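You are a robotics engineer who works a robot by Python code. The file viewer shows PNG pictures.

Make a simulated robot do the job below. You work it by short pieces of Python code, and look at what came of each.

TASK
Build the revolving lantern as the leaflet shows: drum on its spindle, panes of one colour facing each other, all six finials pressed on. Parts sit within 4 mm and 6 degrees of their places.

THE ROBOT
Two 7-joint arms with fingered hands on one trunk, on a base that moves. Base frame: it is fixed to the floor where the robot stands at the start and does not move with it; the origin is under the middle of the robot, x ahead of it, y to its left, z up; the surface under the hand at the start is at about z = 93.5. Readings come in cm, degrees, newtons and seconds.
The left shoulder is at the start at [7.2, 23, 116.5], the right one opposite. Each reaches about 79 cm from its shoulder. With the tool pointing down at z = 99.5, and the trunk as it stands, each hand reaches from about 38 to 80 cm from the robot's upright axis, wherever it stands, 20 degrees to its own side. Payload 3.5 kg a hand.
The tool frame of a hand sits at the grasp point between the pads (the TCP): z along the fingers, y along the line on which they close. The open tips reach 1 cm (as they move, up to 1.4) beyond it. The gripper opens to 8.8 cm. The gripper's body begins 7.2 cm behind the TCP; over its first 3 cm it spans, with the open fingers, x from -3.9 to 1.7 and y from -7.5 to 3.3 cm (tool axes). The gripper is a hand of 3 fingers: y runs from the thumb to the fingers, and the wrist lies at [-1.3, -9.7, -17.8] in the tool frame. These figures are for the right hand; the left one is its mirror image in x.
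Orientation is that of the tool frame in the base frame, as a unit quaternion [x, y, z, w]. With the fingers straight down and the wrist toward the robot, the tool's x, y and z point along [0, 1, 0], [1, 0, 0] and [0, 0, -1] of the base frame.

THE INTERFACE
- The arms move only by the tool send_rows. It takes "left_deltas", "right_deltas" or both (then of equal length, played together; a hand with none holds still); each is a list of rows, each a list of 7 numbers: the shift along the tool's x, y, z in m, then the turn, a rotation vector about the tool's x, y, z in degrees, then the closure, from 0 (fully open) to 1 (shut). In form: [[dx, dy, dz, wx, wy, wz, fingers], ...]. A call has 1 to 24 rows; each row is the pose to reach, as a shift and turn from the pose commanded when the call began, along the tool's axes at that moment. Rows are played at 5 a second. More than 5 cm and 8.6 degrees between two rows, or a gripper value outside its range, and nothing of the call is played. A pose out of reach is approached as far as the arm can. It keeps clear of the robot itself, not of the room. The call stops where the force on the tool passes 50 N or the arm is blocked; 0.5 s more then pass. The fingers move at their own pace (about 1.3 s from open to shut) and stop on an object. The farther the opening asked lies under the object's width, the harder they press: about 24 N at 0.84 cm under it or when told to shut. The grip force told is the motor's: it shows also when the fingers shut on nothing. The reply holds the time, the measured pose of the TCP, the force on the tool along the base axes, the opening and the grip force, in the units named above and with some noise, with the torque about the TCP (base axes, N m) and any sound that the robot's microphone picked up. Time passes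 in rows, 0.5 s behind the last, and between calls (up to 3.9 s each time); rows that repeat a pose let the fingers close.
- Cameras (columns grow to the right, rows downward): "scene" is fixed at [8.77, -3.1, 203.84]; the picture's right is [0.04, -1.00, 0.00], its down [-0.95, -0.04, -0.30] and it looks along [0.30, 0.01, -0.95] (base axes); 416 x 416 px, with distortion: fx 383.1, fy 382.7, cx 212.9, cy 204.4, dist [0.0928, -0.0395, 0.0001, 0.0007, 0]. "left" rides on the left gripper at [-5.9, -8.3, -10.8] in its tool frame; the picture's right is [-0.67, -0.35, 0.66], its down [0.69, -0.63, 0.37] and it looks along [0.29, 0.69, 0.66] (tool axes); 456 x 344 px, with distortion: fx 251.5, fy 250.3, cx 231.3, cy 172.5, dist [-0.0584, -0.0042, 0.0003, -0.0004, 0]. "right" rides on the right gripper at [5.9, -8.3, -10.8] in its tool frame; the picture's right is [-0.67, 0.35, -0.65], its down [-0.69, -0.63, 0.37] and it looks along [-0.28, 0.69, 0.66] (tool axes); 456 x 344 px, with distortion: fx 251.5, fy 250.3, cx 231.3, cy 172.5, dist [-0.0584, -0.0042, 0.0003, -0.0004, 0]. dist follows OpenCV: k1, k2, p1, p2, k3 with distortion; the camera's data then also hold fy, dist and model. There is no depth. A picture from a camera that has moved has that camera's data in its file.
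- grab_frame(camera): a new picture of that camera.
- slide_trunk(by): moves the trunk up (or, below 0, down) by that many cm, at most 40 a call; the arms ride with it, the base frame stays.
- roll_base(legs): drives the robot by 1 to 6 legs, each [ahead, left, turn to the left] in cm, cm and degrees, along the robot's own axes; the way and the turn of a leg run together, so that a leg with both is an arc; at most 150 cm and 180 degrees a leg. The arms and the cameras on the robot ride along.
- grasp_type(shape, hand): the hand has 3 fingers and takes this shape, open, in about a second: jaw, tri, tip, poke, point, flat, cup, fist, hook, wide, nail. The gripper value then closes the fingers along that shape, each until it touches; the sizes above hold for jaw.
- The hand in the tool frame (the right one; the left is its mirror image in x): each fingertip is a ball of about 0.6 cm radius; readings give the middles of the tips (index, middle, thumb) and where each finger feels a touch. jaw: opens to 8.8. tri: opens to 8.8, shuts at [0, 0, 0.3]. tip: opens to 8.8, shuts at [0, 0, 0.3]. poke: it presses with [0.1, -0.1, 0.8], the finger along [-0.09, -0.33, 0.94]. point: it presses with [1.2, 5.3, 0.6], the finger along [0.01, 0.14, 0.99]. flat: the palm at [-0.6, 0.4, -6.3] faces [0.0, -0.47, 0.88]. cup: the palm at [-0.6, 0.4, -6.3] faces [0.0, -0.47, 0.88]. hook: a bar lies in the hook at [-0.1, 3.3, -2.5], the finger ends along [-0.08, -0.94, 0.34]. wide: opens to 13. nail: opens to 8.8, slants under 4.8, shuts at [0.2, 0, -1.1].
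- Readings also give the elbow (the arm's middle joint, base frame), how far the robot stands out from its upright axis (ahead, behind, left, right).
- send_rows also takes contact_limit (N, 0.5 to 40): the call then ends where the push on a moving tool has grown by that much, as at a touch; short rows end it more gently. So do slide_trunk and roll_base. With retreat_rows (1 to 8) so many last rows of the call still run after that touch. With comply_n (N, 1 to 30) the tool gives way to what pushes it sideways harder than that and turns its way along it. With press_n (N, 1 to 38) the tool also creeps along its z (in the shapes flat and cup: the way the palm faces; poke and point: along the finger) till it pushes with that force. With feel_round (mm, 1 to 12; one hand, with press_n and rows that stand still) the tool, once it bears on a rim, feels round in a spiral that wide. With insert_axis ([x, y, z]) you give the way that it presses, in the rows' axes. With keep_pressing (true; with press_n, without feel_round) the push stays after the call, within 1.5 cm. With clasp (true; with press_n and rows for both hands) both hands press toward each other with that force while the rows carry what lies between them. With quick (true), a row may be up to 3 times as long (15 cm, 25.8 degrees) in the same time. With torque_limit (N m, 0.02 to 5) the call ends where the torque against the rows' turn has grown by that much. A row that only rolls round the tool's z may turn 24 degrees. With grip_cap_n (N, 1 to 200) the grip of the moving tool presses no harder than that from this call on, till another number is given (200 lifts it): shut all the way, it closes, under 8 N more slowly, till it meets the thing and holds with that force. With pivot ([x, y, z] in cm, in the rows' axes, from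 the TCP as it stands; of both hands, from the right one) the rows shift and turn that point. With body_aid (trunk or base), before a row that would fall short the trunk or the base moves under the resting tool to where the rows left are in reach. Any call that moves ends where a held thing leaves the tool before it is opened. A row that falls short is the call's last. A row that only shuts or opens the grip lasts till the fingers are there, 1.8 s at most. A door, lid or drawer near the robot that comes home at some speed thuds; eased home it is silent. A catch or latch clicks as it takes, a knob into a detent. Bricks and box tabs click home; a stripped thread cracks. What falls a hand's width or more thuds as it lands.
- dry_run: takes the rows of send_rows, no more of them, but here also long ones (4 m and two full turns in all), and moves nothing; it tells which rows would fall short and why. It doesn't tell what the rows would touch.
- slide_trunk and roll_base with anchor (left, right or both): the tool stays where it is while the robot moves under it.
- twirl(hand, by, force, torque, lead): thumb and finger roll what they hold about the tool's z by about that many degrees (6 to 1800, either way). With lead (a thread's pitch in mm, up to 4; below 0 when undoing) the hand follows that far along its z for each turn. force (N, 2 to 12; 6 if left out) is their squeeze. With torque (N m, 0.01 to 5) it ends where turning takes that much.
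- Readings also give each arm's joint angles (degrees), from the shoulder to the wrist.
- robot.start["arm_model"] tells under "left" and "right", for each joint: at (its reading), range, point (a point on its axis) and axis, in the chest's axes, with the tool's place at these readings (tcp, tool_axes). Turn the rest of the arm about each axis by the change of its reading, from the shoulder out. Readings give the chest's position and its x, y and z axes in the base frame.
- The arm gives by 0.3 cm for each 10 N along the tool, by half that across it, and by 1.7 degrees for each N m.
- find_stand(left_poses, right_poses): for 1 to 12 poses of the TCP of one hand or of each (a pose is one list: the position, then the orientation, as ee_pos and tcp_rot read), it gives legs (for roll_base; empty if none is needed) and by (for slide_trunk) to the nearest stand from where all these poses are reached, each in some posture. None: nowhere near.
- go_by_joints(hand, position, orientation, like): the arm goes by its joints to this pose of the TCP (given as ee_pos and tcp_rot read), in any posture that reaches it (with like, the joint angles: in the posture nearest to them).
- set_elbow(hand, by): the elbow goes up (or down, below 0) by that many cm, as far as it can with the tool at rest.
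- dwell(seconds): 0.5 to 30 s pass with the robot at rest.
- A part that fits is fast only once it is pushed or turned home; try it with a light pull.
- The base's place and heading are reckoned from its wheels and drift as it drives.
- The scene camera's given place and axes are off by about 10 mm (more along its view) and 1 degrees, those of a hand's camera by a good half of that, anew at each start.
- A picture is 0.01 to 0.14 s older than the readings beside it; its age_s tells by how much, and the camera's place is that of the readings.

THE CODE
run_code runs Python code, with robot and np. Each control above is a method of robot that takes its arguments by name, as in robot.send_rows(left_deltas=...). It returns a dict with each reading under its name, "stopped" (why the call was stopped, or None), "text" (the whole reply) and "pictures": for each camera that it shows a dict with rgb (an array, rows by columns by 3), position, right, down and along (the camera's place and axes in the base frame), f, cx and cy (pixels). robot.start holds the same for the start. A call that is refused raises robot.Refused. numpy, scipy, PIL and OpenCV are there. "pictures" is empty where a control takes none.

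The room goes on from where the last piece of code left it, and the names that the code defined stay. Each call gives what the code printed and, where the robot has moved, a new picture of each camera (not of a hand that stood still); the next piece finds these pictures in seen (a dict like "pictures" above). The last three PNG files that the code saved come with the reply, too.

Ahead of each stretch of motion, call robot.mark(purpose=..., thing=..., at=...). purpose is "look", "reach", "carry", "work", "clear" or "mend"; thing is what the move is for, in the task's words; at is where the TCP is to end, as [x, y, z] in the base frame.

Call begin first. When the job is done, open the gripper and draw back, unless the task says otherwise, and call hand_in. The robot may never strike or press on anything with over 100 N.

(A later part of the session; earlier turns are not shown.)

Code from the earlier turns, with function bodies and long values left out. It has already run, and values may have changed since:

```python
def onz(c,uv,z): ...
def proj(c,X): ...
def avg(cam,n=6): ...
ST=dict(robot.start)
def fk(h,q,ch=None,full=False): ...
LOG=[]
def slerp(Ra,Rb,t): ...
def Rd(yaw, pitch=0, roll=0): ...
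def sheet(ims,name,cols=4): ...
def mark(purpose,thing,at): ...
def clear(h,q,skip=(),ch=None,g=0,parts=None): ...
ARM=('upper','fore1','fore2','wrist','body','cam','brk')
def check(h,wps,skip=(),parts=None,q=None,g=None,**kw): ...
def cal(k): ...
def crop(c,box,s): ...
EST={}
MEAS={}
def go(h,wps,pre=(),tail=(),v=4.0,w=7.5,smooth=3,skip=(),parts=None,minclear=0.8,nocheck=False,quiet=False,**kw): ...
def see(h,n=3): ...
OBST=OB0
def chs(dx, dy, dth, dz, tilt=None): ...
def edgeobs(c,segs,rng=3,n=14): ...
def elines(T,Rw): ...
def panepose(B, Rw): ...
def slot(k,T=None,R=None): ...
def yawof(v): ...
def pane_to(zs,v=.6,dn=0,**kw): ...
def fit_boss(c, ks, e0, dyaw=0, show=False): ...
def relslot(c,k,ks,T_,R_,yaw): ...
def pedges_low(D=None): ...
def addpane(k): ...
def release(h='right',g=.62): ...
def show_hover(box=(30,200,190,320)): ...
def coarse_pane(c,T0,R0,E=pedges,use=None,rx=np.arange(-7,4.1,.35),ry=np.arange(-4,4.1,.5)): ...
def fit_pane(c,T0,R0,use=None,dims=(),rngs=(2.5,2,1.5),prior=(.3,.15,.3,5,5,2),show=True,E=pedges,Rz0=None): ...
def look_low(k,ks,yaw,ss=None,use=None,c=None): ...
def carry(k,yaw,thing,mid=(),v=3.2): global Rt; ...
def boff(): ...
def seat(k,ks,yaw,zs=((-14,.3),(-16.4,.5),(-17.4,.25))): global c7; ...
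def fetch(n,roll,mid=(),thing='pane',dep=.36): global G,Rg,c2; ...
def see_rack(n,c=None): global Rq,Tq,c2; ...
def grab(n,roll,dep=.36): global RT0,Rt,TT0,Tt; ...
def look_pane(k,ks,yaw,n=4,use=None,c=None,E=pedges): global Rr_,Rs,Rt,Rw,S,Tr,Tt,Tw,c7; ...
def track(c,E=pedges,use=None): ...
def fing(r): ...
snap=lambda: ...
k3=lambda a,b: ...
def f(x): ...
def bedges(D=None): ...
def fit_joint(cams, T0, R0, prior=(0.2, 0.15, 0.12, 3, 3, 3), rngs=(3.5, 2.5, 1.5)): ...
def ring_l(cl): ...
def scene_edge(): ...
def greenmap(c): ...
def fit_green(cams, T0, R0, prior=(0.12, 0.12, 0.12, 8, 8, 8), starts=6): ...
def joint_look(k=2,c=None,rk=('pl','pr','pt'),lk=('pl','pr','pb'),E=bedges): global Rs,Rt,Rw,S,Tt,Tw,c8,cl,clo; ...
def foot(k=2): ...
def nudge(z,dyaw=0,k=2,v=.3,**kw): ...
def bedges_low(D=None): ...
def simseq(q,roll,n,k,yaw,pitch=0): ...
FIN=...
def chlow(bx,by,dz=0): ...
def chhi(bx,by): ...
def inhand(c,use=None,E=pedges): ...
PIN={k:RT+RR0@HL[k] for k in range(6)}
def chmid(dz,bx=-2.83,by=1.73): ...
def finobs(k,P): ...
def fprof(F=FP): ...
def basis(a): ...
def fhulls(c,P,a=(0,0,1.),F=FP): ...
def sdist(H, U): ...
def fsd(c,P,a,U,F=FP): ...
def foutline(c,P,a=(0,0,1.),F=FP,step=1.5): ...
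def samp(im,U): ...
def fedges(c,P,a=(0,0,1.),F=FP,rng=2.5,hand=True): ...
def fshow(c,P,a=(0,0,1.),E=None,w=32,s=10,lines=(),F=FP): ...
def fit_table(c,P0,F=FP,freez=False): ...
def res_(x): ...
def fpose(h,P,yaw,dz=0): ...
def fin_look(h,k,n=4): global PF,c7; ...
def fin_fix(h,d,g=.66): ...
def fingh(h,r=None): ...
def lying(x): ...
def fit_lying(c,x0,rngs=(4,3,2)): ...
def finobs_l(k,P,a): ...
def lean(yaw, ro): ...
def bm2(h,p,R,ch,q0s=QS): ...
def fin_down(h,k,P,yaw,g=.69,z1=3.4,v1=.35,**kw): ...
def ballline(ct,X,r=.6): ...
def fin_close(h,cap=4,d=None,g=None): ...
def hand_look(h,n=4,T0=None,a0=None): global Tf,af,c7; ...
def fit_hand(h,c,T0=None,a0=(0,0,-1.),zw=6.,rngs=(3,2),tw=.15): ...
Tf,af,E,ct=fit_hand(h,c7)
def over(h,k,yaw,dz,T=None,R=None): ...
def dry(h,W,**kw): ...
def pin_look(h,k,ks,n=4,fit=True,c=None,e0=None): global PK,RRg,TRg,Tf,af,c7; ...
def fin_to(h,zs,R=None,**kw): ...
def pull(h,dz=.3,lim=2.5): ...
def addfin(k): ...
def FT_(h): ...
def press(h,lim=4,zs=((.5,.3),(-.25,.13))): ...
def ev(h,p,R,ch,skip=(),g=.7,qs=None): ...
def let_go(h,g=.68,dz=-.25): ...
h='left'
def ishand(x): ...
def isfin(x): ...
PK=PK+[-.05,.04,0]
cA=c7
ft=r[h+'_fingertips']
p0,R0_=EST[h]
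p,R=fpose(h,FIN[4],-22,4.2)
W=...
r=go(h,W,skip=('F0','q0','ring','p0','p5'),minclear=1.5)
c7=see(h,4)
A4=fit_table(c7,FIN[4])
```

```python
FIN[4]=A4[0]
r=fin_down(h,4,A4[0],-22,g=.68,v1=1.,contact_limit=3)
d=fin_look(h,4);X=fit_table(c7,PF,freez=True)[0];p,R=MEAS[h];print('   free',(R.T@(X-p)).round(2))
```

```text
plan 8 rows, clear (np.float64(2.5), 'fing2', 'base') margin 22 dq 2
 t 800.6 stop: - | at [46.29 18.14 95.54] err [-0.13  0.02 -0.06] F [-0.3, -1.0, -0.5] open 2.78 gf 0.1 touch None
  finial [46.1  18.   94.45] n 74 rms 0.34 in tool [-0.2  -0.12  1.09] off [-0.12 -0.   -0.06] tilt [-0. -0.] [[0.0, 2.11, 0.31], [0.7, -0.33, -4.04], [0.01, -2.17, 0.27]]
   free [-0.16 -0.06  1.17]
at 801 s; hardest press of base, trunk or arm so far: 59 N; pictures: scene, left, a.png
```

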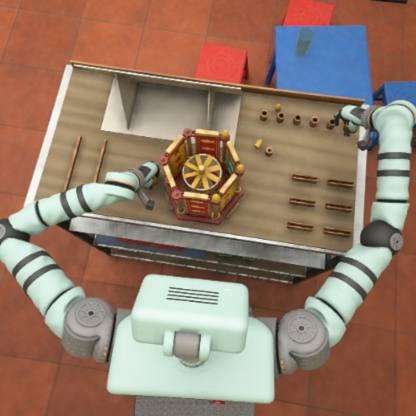

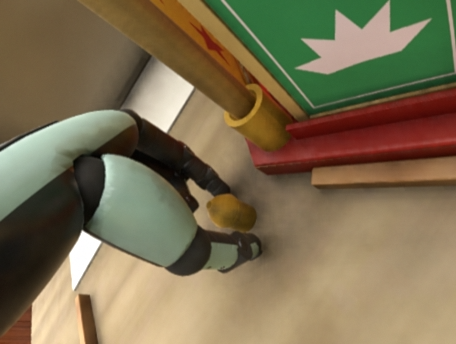

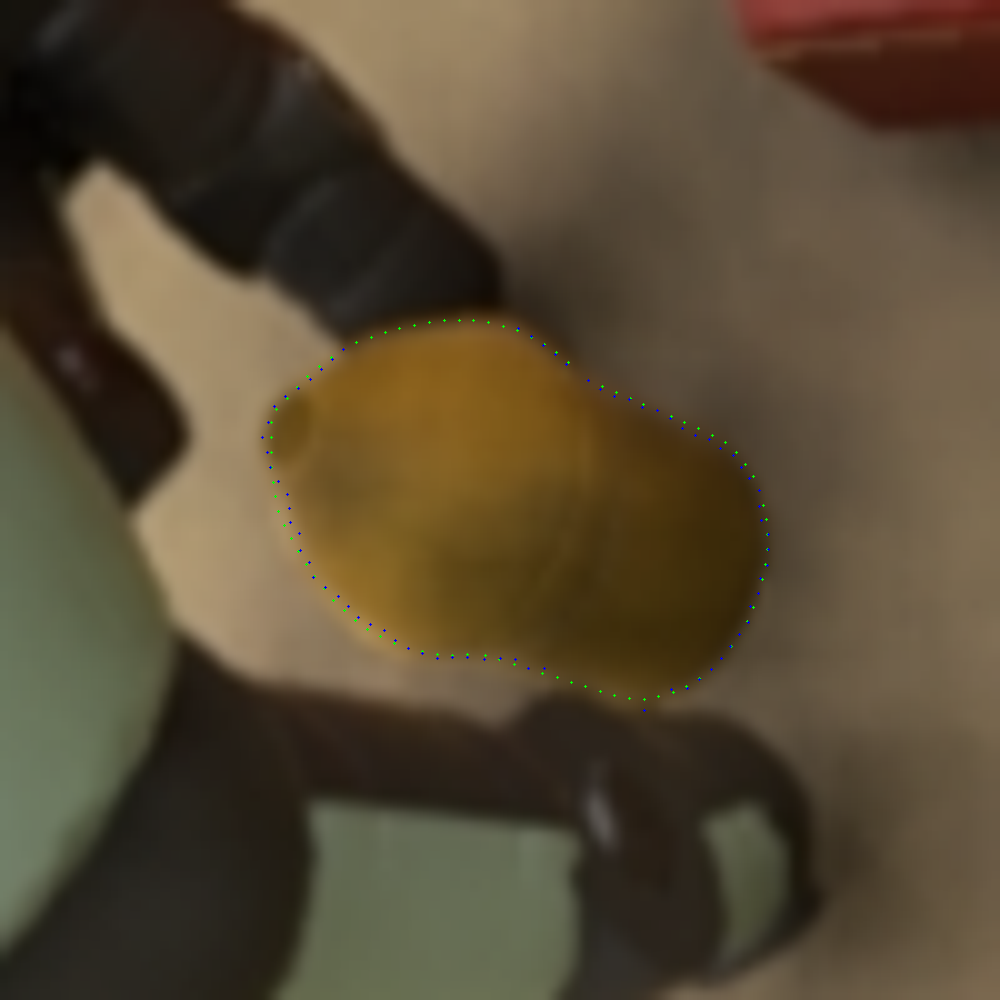

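```python
r=fin_close(h,4,[-.08,0,0])
hand_look(h,T0=[-.08,-.15,1.12]);T0=Tf.copy()
ft=np.array(r[h+'_fingertips']);assert ft[0][1]-ft[2][1]>2.3
OBST.pop('f4')
p0,R0_=EST[h];mark('carry','finial',PIN[3]+[0,0,3.5])
r=go(h,[(p0+[0,0,.8],R0_,1.,.3),(p0+[0,.8,4],R0_,1.,1.3)]);fingh(h,r);hand_look(h,T0=Tf)
p0,R0_=EST[h];p,R=over(h,3,-35.5,2.3)
W=[(p0+[-1.5,2.2,14],slerp(R0_,R,.4),1.,3.5),(np.r_[42,17.5,119.5],slerp(R0_,R,.8),1.,3.),(p+[.7,1.5,2.3],R,1.,3.),(p,R,1.,.9)]
q,_,_=check(h,W);check(h,W,skip=('q3',));dry(h,W);print(clear(h,q,parts=ARM))
```

```text
802.3 open 1.0 gf 4.0 [[0.01, 1.3, 0.44], [0.67, -0.18, -4.44], [0.08, -1.19, 0.27]] [[-0.04, 0.89, 0.42], None, [0.0, -0.77, 0.24]]
None [-0.4, 0.9, -0.5] [46.26 18.06 95.54]
  in hand [0.02 0.03 1.15] tilt [0.6 1.8] mid [0.04 0.06 0.36] n 24 rms 0.48
plan 8 rows, clear (np.float64(2.2), 'fing2', 'base') margin 21 dq 2
 t 804.3 stop: - | at [46.2  18.81 99.62] err [-0.15 -0.04  0.04] F [1.1, -0.7, -0.1] open 0.99 gf 3.8 touch [[0.03, 0.95, 0.35], None, [-0.01, -0.86, 0.28]]
   804.3 open 0.99 gf 3.8 [[-0.05, 1.25, 0.4], [0.71, -0.21, -4.53], [-0.03, -1.32, 0.25]] [[0.03, 0.95, 0.35], None, [-0.01, -0.86, 0.28]]
  in hand [ 0.01 -0.01  1.09] tilt [-0.8  0.9] mid [-0.04 -0.04  0.32] n 50 rms 0.43
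check left rows 15 ikerr 0.02 margin 19 dq 7 clear (np.float64(1.0), 'fing2', 'q3') q [104.  64. -51. 125. 122. -99.  84.] elbow [ 28.  43. 126.]
check left rows 15 ikerr 0.02 margin 19 dq 7 clear (np.float64(1.6), 'fing2', 'p3') q [104.  64. -51. 125. 122. -99.  84.] elbow [ 28.  43. 126.]
every row is in reach
left fingertips at the last pose, as now bent (base frame): [[37.8, 7.9, 115.9], [37.1, 9.3, 120.8], [35.8, 9.3, 116.0]]
(np.float64(7.3), 'body', 'q3')
at 804 s; hardest press of base, trunk or arm so far: 59 N; pictures: scene, left, a.png
```

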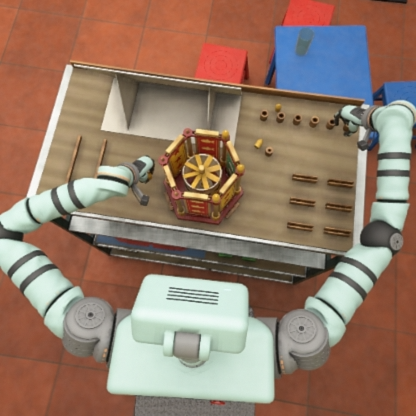

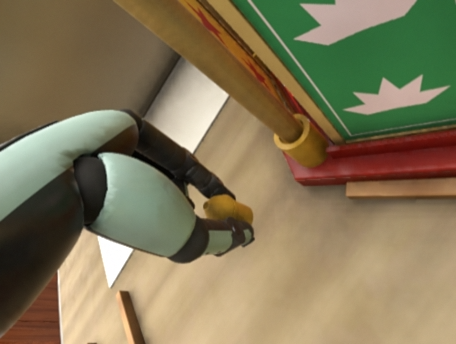

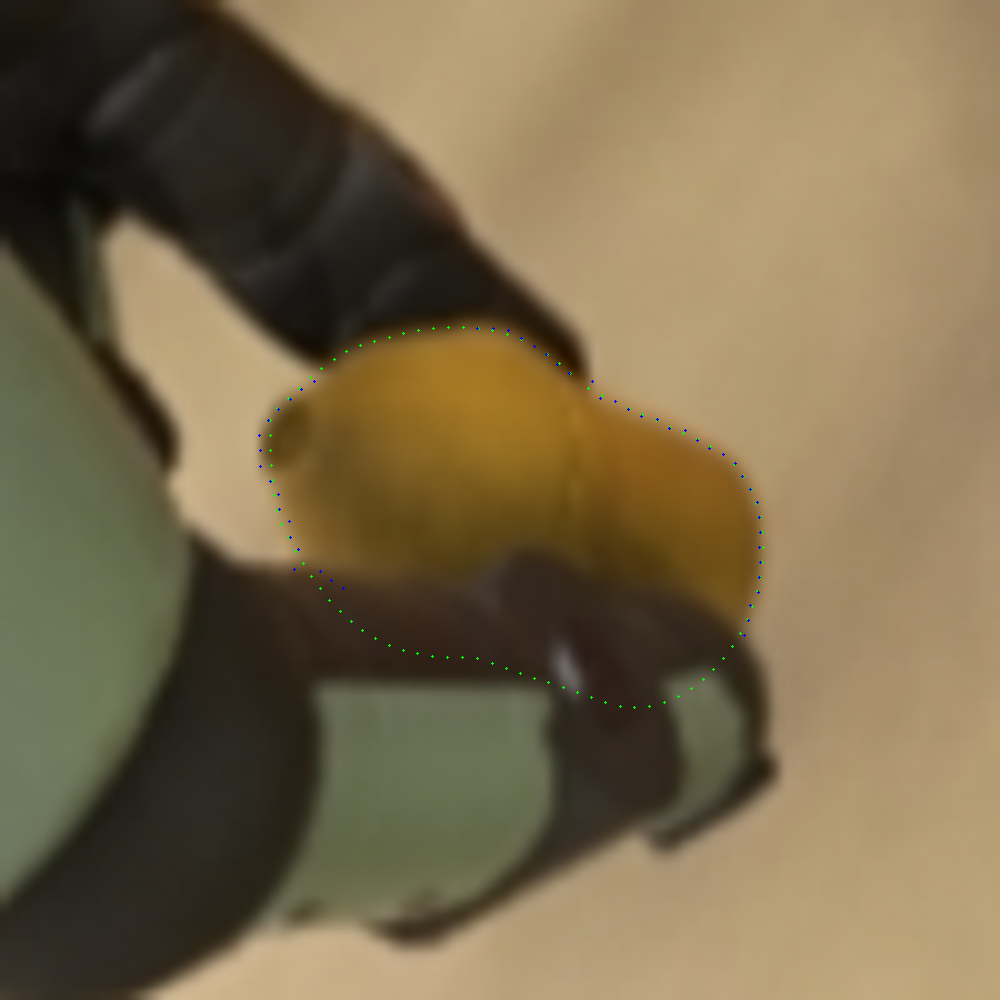

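```python
mark('carry','finial',p)
r=go(h,W);fingh(h,r)
d=pin_look(h,3,[3])
```

```text
plan 15 rows, clear (np.float64(1.0), 'fing2', 'q3') margin 19 dq 7
 t 807.5 stop: - | at [ 36.78   8.5  116.33] err [-0.08 -0.16 -0.06] F [-1.0, -0.5, -0.1] open 1.01 gf 3.6 touch [[0.04, 0.82, 0.36], None, [-0.12, -0.71, 0.28]]
   807.5 open 1.01 gf 3.6 [[-0.05, 1.25, 0.4], [0.62, -0.15, -4.65], [-0.08, -1.17, 0.21]] [[0.04, 0.82, 0.36], None, [-0.12, -0.71, 0.28]]
  in hand [-0.05 -0.02  1.07] tilt [0.5 1.7] mid [-0.06  0.04  0.3 ] n 47 rms 0.37
  e [-0.03  0.1   0.15] score 210 | base-pin [-0.09 -0.31  2.11] axis lean [ 1.7 -0.8]
at 808 s; hardest press of base, trunk or arm so far: 59 N; pictures: scene, left, a.png
```

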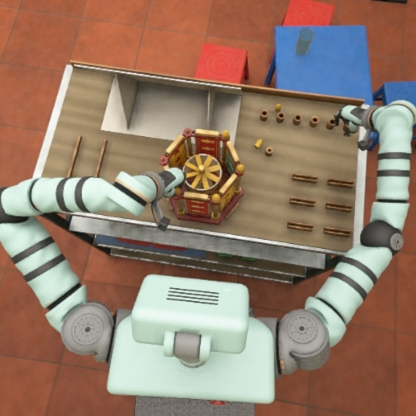

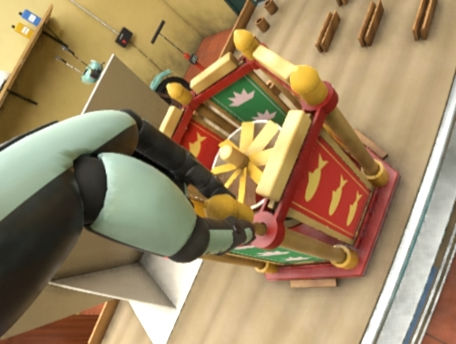

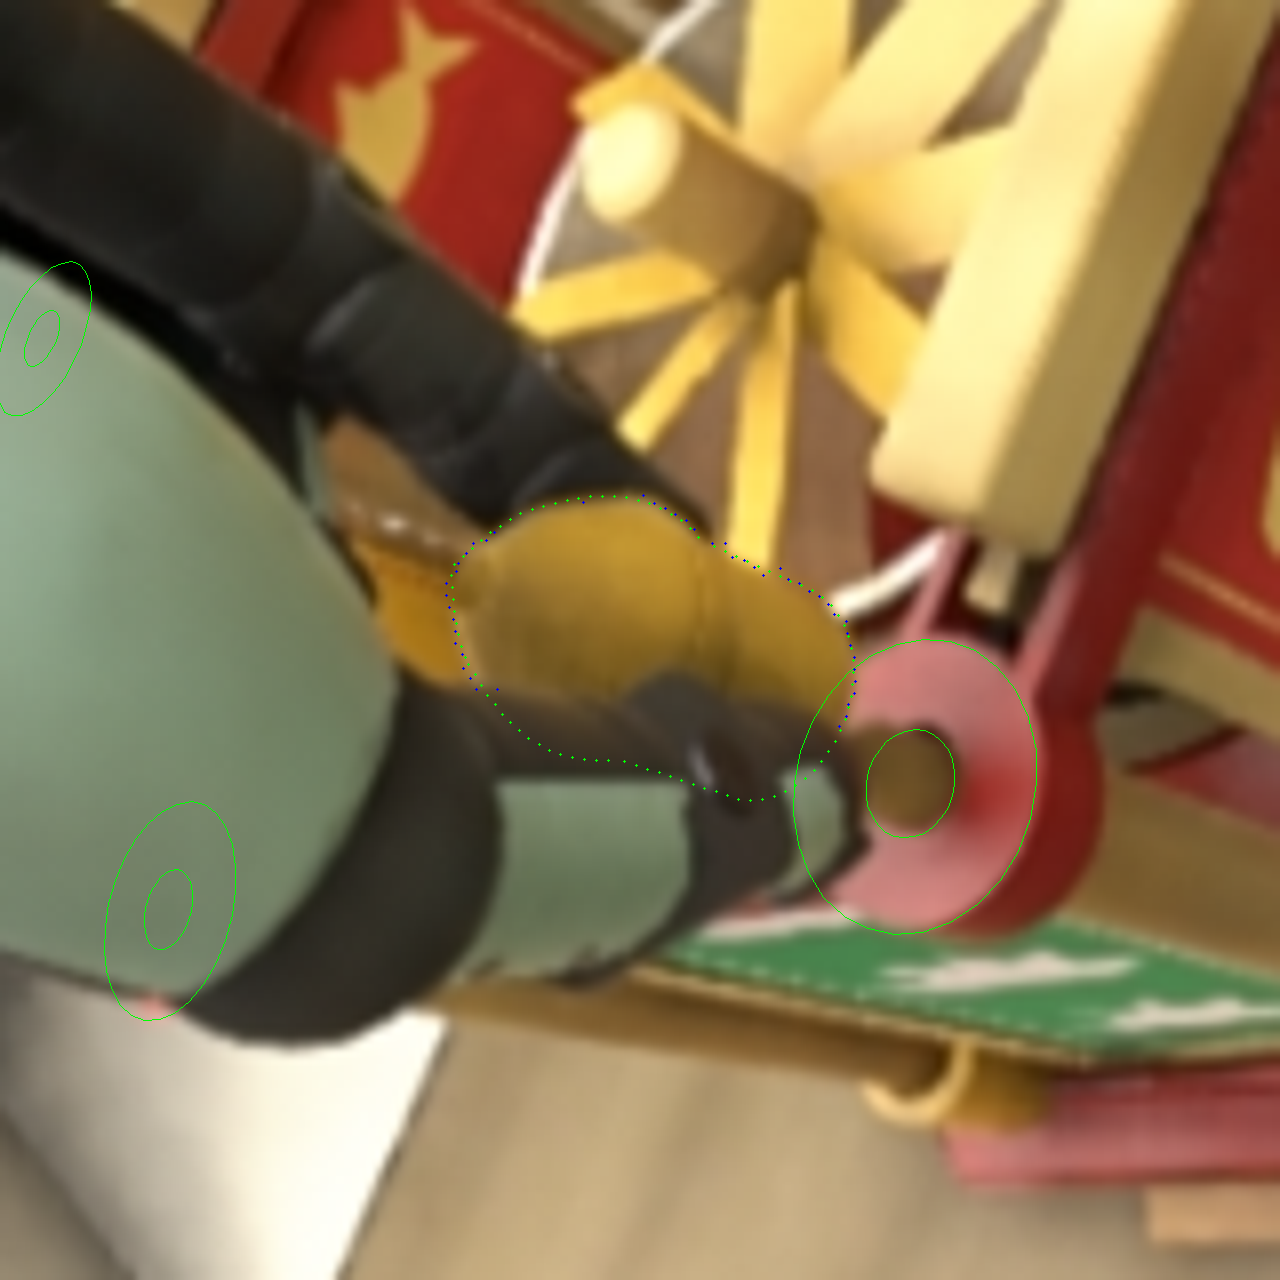

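```python
d2=pin_look(h,3,[3,4],c=c7,fit=False)
PK=PK+.2*np.r_[d2[:2],0]
mark('carry','finial',PK+[0,0,2.7])
r=fin_to(h,[(1.65,.3)],contact_limit=2.5,smooth=2);fingh(h,r)
d2=pin_look(h,3,[3,4]);P2=PK.copy();d=pin_look(h,3,[3],c=c7,fit=False)
```

```text
e [0.05 0.1  0.02] score 145 | base-pin [-0.17 -0.31  2.24] axis lean [ 1.7 -0.8]
 t 808.6 stop: - | at [ 36.86   8.77 115.7 ] err [-0.06  0.02 -0.04] F [0.6, -0.1, 0.0] open 0.99 gf 4.6 touch [[0.02, 0.92, 0.32], None, [0.09, -0.89, 0.31]]
   808.6 open 0.99 gf 4.6 [[-0.05, 1.25, 0.4], [0.62, -0.15, -4.65], [0.13, -1.2, 0.27]] [[0.02, 0.92, 0.32], None, [0.09, -0.89, 0.31]]
  in hand [ 0.03 -0.    1.1 ] tilt [-0.3  2.7] mid [0.04 0.03 0.34] n 50 rms 0.51
  e [0.04 0.1  0.02] score 125 | base-pin [-0.02  0.02  1.58] axis lean [ 2.  -1.9]
  e [ 0.05  0.1  -0.  ] score 169 | base-pin [-0.03  0.02  1.6 ] axis lean [ 2.  -1.9]
at 809 s; hardest press of base, trunk or arm so far: 59 N; pictures: scene, left, a.png
```

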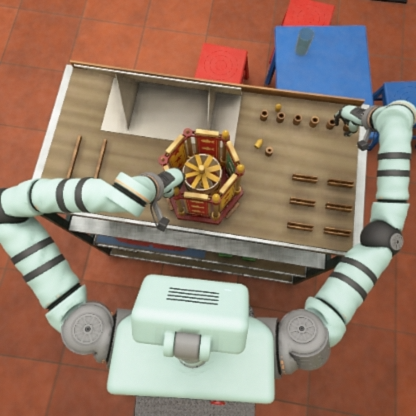

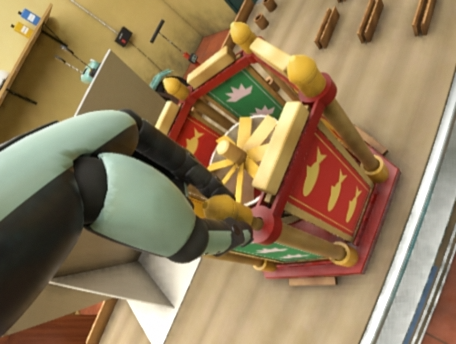

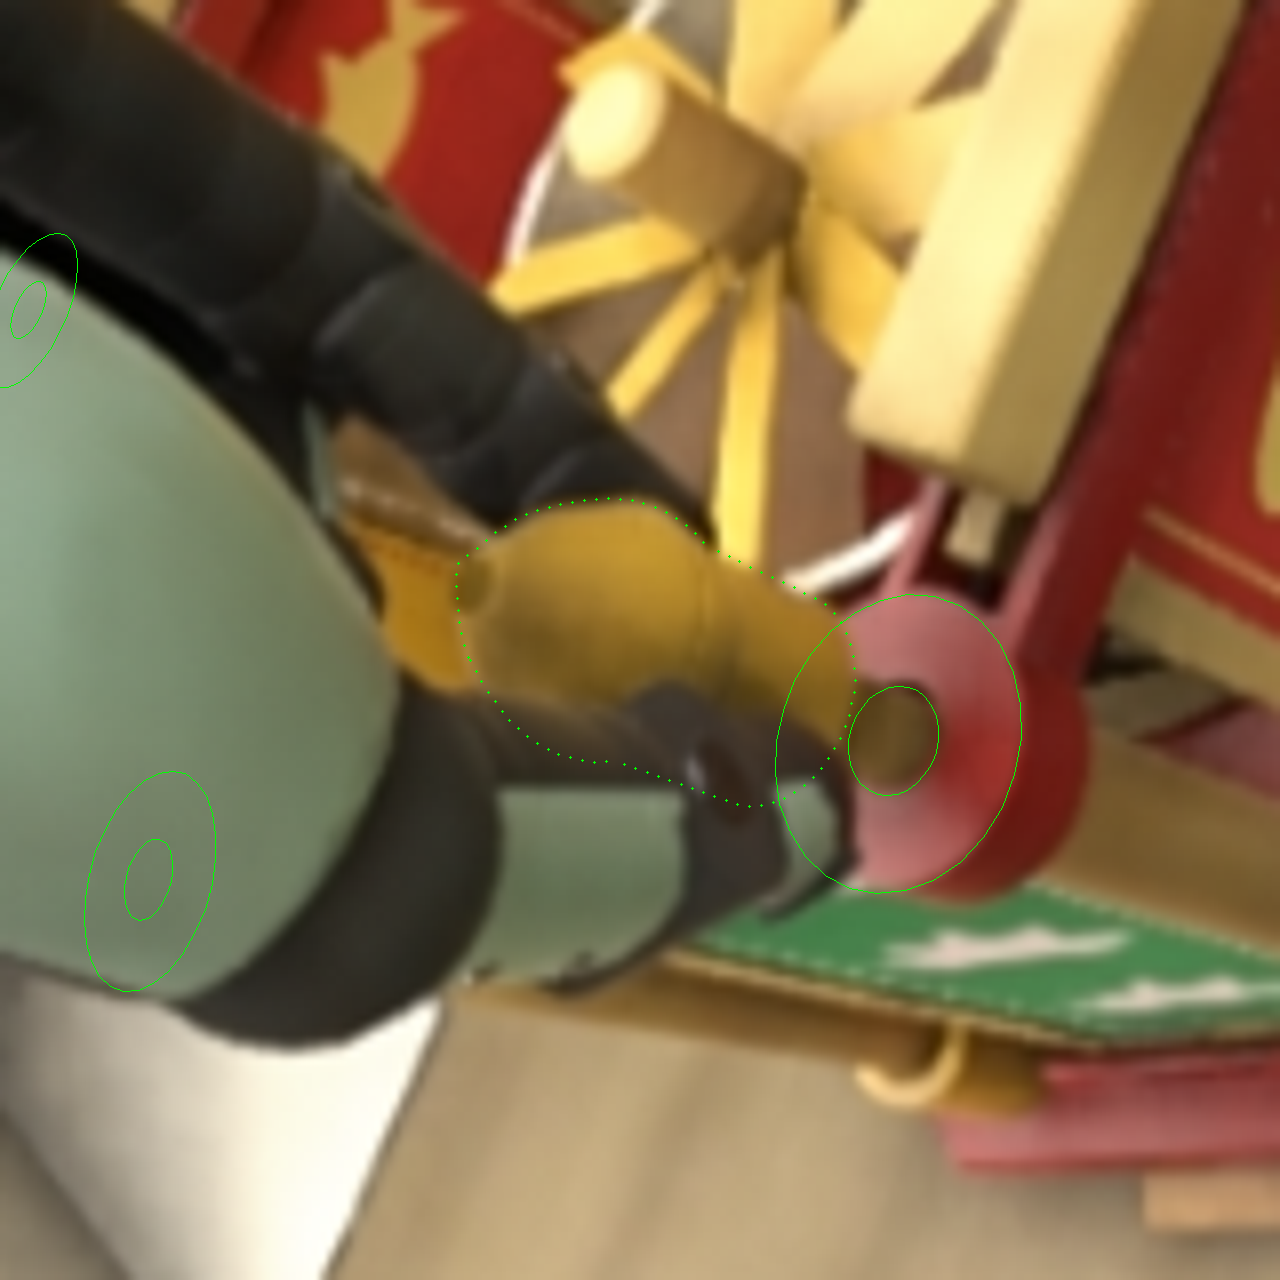

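```python
r=press(h,zs=((.5,.3),(-.2,.13)))
cA=see(h,4)
if 'snap' in r['text']:
    r=pull(h,.45);c7=see(h,4)
else: c7=cA
sheet([crop(cA,(180,160,300,280),8),crop(c7,(180,160,300,280),8)],'a.png',2)
```

```text
t 811.2 stop: - | at [ 36.98   8.72 114.22] err [ 0.09 -0.04  0.32] F [-0.1, -0.1, 2.1] open 0.99 gf 3.8 touch [[0.0, 0.94, 0.27], None, [-0.01, -0.76, 0.24]]
  | heard: snap
   811.2 open 0.99 gf 3.8 [[0.05, 1.18, 0.27], [0.62, -0.15, -4.65], [0.01, -1.2, 0.28]] [[0.0, 0.94, 0.27], None, [-0.01, -0.76, 0.24]]
  mean [0.09, 0.01, 1.92]
 pull: rose [0.08 0.22 0.31] stop - F [0.7, -0.5, -1.5] mean [0.24, 0.13, -0.86] []
   812.2 open 0.99 gf 3.6 [[0.05, 1.18, 0.27], [0.62, -0.15, -4.65], [0.01, -1.2, 0.28]] [[0.02, 0.96, 0.29], None, [0.04, -0.79, 0.28]]
at 812 s; hardest press of base, trunk or arm so far: 59 N; pictures: scene, left, a.png
```

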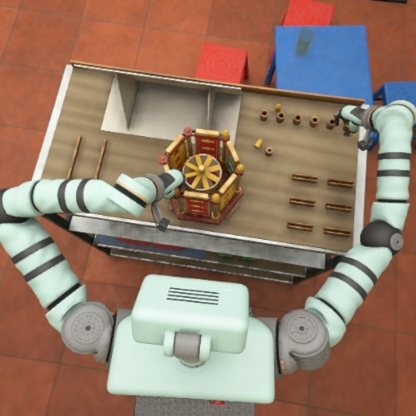

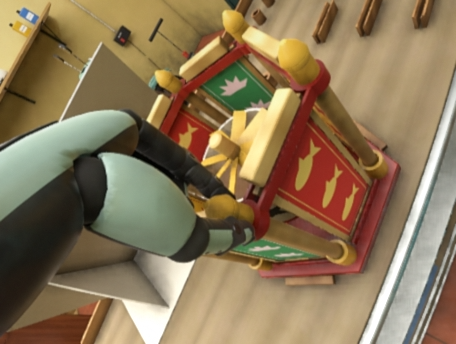

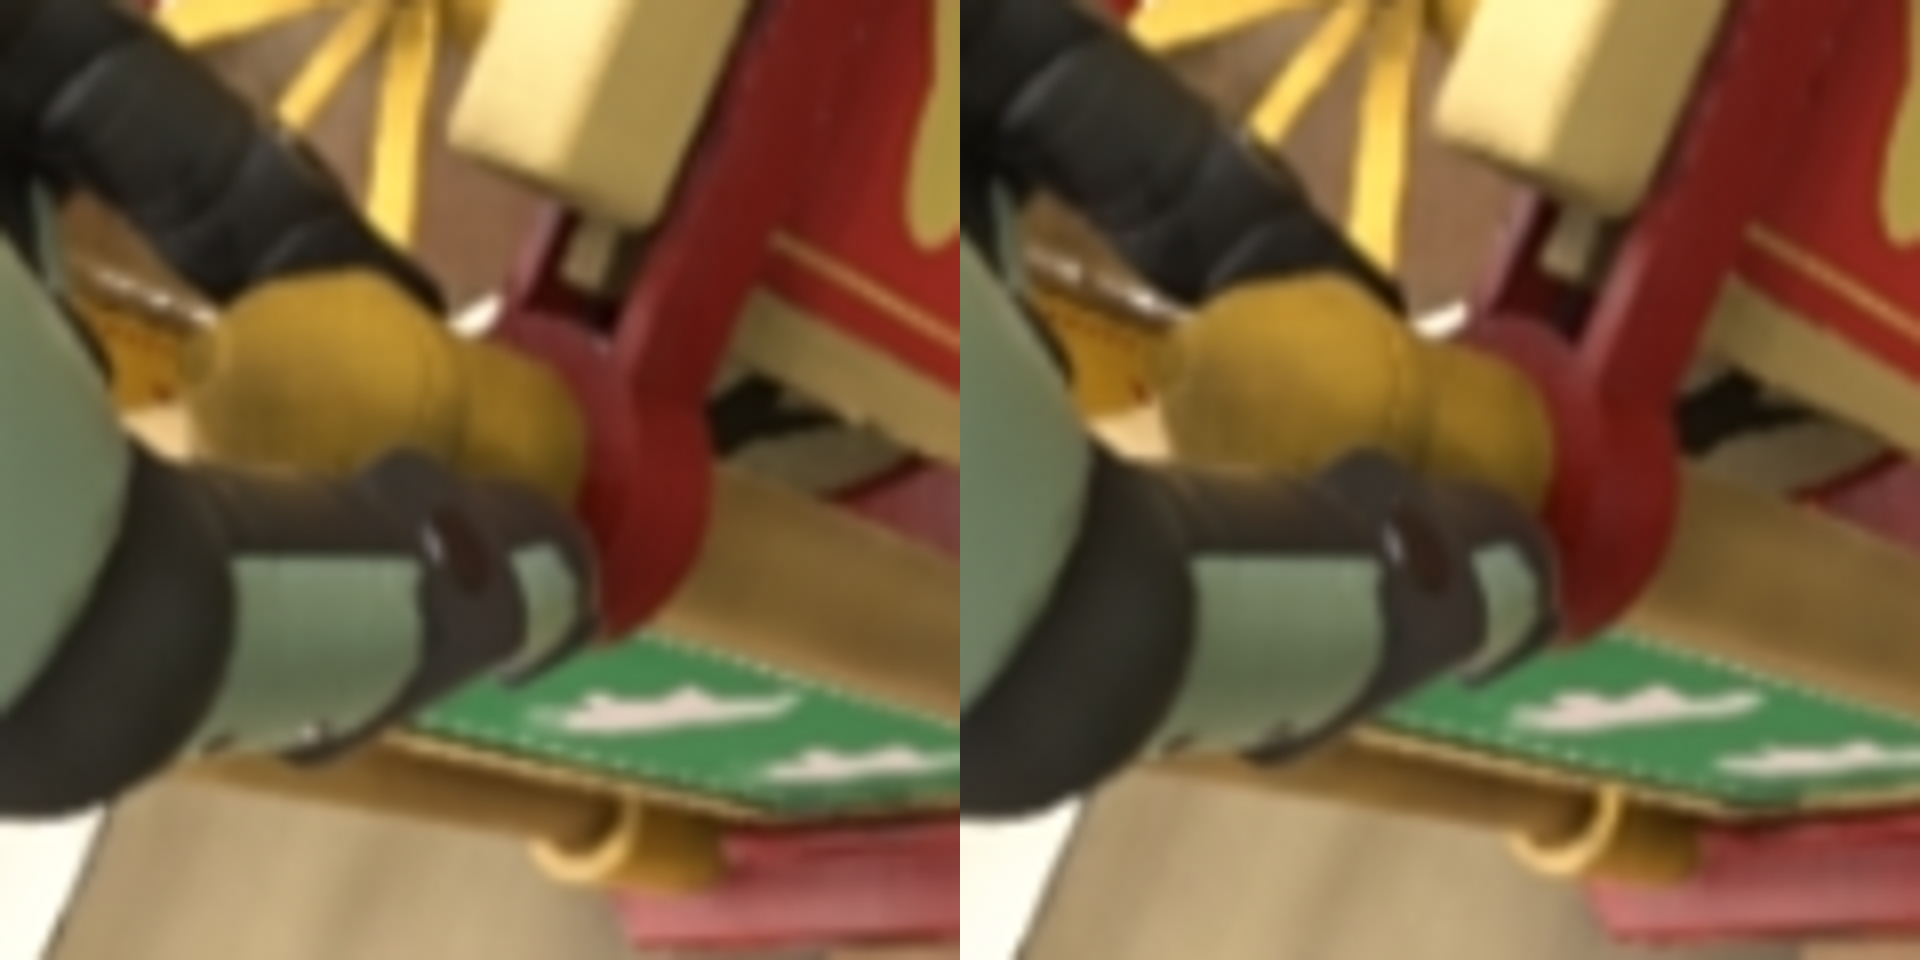

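```python
r=let_go(h,dz=-.35);ft=r[h+'_fingertips'];assert ft[0][1]-ft[2][1]>3.3
addfin(3)
p0,R0_=EST[h];p=np.array([43.,22.,119.5]);R=Rd(-56,15)
W=[(p0+[0,0,4.],R0_,.68,1.5),(p,R,.6,3.)]
mark('clear','finial',p)
r=go(h,W,skip=('F3','q3','ring','p2','p3'),minclear=1.5)
for t in np.linspace(0,1,7):
    ch=chs(0,-5*t,18*t,0)
    print(round(t,2),[(fk(hh,np.array(ST[hh+'_joint angles']),ch)[0].round(1),clear(hh,np.array(ST[hh+'_joint angles']),(),ch,.68)) for hh in('right','left')])
c7=see(h,4);crop(c7,(0,0,456,344),3).save('a.png')
print(onz(cal('S'),[(205,293),(170,296),(240,298)],22),onz(cal('S'),[(200,272),(300,282),(120,255)],25))
```

```text
814.0 open 2.53 gf 0.0 [[-0.02, 1.91, 0.4], [0.75, -0.34, -4.14], [-0.05, -2.09, 0.29]] None
[]
plan 10 rows, clear (np.float64(5.8), 'fing2', 'drum') margin 20 dq 13
 t 816.6 stop: - | at [ 43.05  21.79 119.51] err [ 0.05 -0.21  0.01] F [0.3, 0.4, 0.3] open 3.16 gf 0.0 touch None
0.0 [(array([ 62.5, -36.1, 102.9]), (np.float64(5.2), 'fing2', 'c4')), (array([ 42.8,  22.1, 119.7]), (np.float64(9.0), 'fing2', 'q2'))]
0.17 [(array([ 64.4, -33.4, 102.9]), (np.float64(5.1), 'fing2', 'c3')), (array([ 41.7,  23.7, 119.7]), (np.float64(10.5), 'fing2', 'q2'))]
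0.33 [(array([ 66.1, -30.7, 102.9]), (np.float64(4.8), 'fing2', 'c3')), (array([ 40.4,  25.1, 119.7]), (np.float64(12.1), 'fing2', 'q2'))]
0.5 [(array([ 67.6, -27.9, 102.9]), (np.float64(4.8), 'fing2', 'c2')), (array([ 39.1,  26.5, 119.7]), (np.float64(13.8), 'fing2', 'q2'))]
0.67 [(array([ 68.9, -25. , 102.9]), (np.float64(4.8), 'fing2', 'c2')), (array([ 37.6,  27.8, 119.7]), (np.float64(15.5), 'fing2', 'p2'))]
0.83 [(array([ 70. , -22.1, 102.9]), (np.float64(4.6), 'fing2', 'f3')), (array([ 36. ,  29.1, 119.7]), (np.float64(17.1), 'fing', 'p2'))]
1.0 [(array([ 71. , -19. , 102.9]), (np.float64(4.4), 'fing2', 'f3')), (array([ 34.3,  30.2, 119.7]), (np.float64(18.7), 'fing', 'p2'))]
[[ 18.69   2.43  22.  ]
 [ 16.52  18.43  22.  ]
 [ 17.36 -13.76  22.  ]] [[ 27.77   5.23  25.  ]
 [ 25.89 -40.58  25.  ]
 [ 33.72  42.97  25.  ]]
at 817 s; hardest press of base, trunk or arm so far: 59 N; pictures: scene, left, a.png
```

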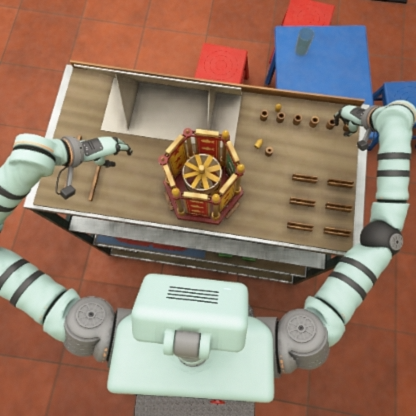

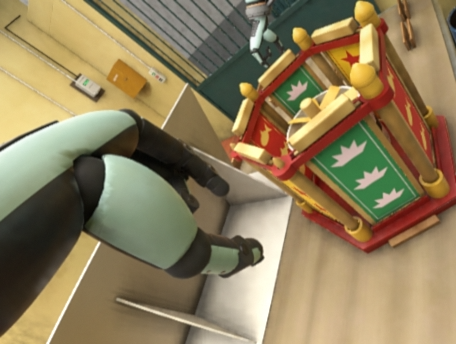

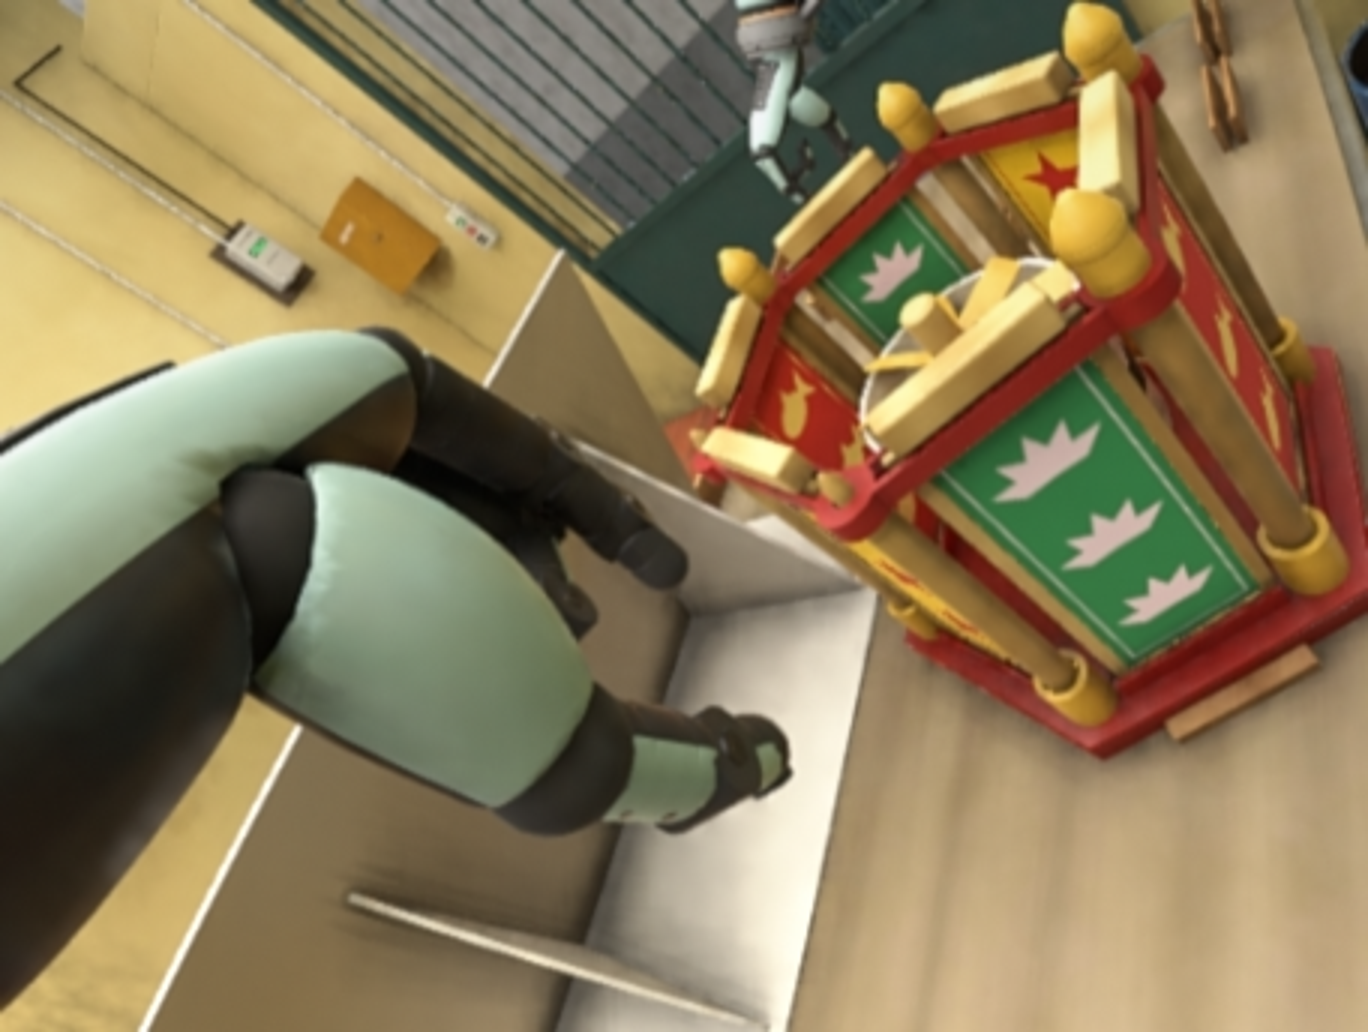

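```python
cams2={}
for n,v in list(globals().items()):
    if isinstance(v,dict) and 'rgb' in v and 'position' in v and v['rgb'] is not None: cams2[n]=v
o=[]
for n,c in cams2.items():
    if c['rgb'].shape[0]==416: continue
    for X in([20,-15,15.],[20,0,15.],[20,15,15.]):
        d=np.array(X)-c['position']
        if d@c['along']/np.linalg.norm(d)>.6:
            uv=proj(c,X)[0]
            if 0<uv[0]<456 and 0<uv[1]<344: o.append((n,X,uv.round()))
print(o[:30]);print([n for n,c in cams2.items() if c['rgb'].shape[0]==416])
print(sorted({tuple(l['robot x, y, heading']) for l in LOG if 'robot x, y, heading' in l})[::6])
ns=list(dict.fromkeys(x[0] for x in o))[:6]
if ns: sheet([crop(cams2[n],(0,0,456,344),1.4) for n in ns],'a.png',3)
cs=dict(cal('S'));cs['rgb']=avg('scene',6)['rgb'];crop(cs,(40,190,380,416),5).save('b.png')
```

```text
[('cR', [20, 15, 15.0], array([104., 321.])), ('L1', [20, -15, 15.0], array([217., 297.])), ('L1', [20, 0, 15.0], array([199., 272.])), ('L1', [20, 15, 15.0], array([181., 248.])), ('L12', [20, -15, 15.0], array([454., 156.])), ('L13', [20, -15, 15.0], array([454., 156.])), ('cam', [20, 15, 15.0], array([75., 50.])), ('cL', [20, -15, 15.0], array([405., 149.])), ('cL', [20, 0, 15.0], array([417., 180.])), ('cL', [20, 15, 15.0], array([430., 214.])), ('cf', [20, 15, 15.0], array([ 50., 323.])), ('cLA', [20, -15, 15.0], array([453., 152.])), ('cn', [20, 15, 15.0], array([ 50., 323.])), ('ch0', [20, 15, 15.0], array([ 50., 323.])), ('ch1', [20, 15, 15.0], array([ 50., 323.])), ('ch2', [20, 15, 15.0], array([ 50., 323.])), ('cA2', [20, 15, 15.0], array([ 50., 323.])), ('cL2', [20, -15, 15.0], array([453., 152.])), ('clr', [20, -15, 15.0], array([405., 149.])), ('clr', [20, 0, 15.0], array([416., 180.])), ('clr', [20, 15, 15.0], array([429., 214.])),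 ('cl0', [20, -15, 15.0], array([405., 149.])), ('cl0', [20, 0, 15.0], array([416., 180.])), ('cl0', [20, 15, 15.0], array([429., 214.])), ('cRr', [20, 0, 15.0], array([  5., 331.])), ('cG', [20, 0, 15.0], array([  6., 332.])), ('tc', [20, 15, 15.0], array([75., 50.])), ('ct', [20, 15, 15.0], array([176., 247.])), ('cpull', [20, 15, 15.0], array([ 16., 200.]))]
['c', 'Sa', 'S1', 'S2', 'Sc', 'S6', 'S7', 'cs', 'S9', 'S10', 'S13', 'cS', 'cS2', 'cSA', 'cs0']
[(-15.35, 8.15, -0.4), (-2.83, 1.73, -0.3)]
at 817 s; hardest press of base, trunk or arm so far: 59 N; pictures: a.png, b.png
```

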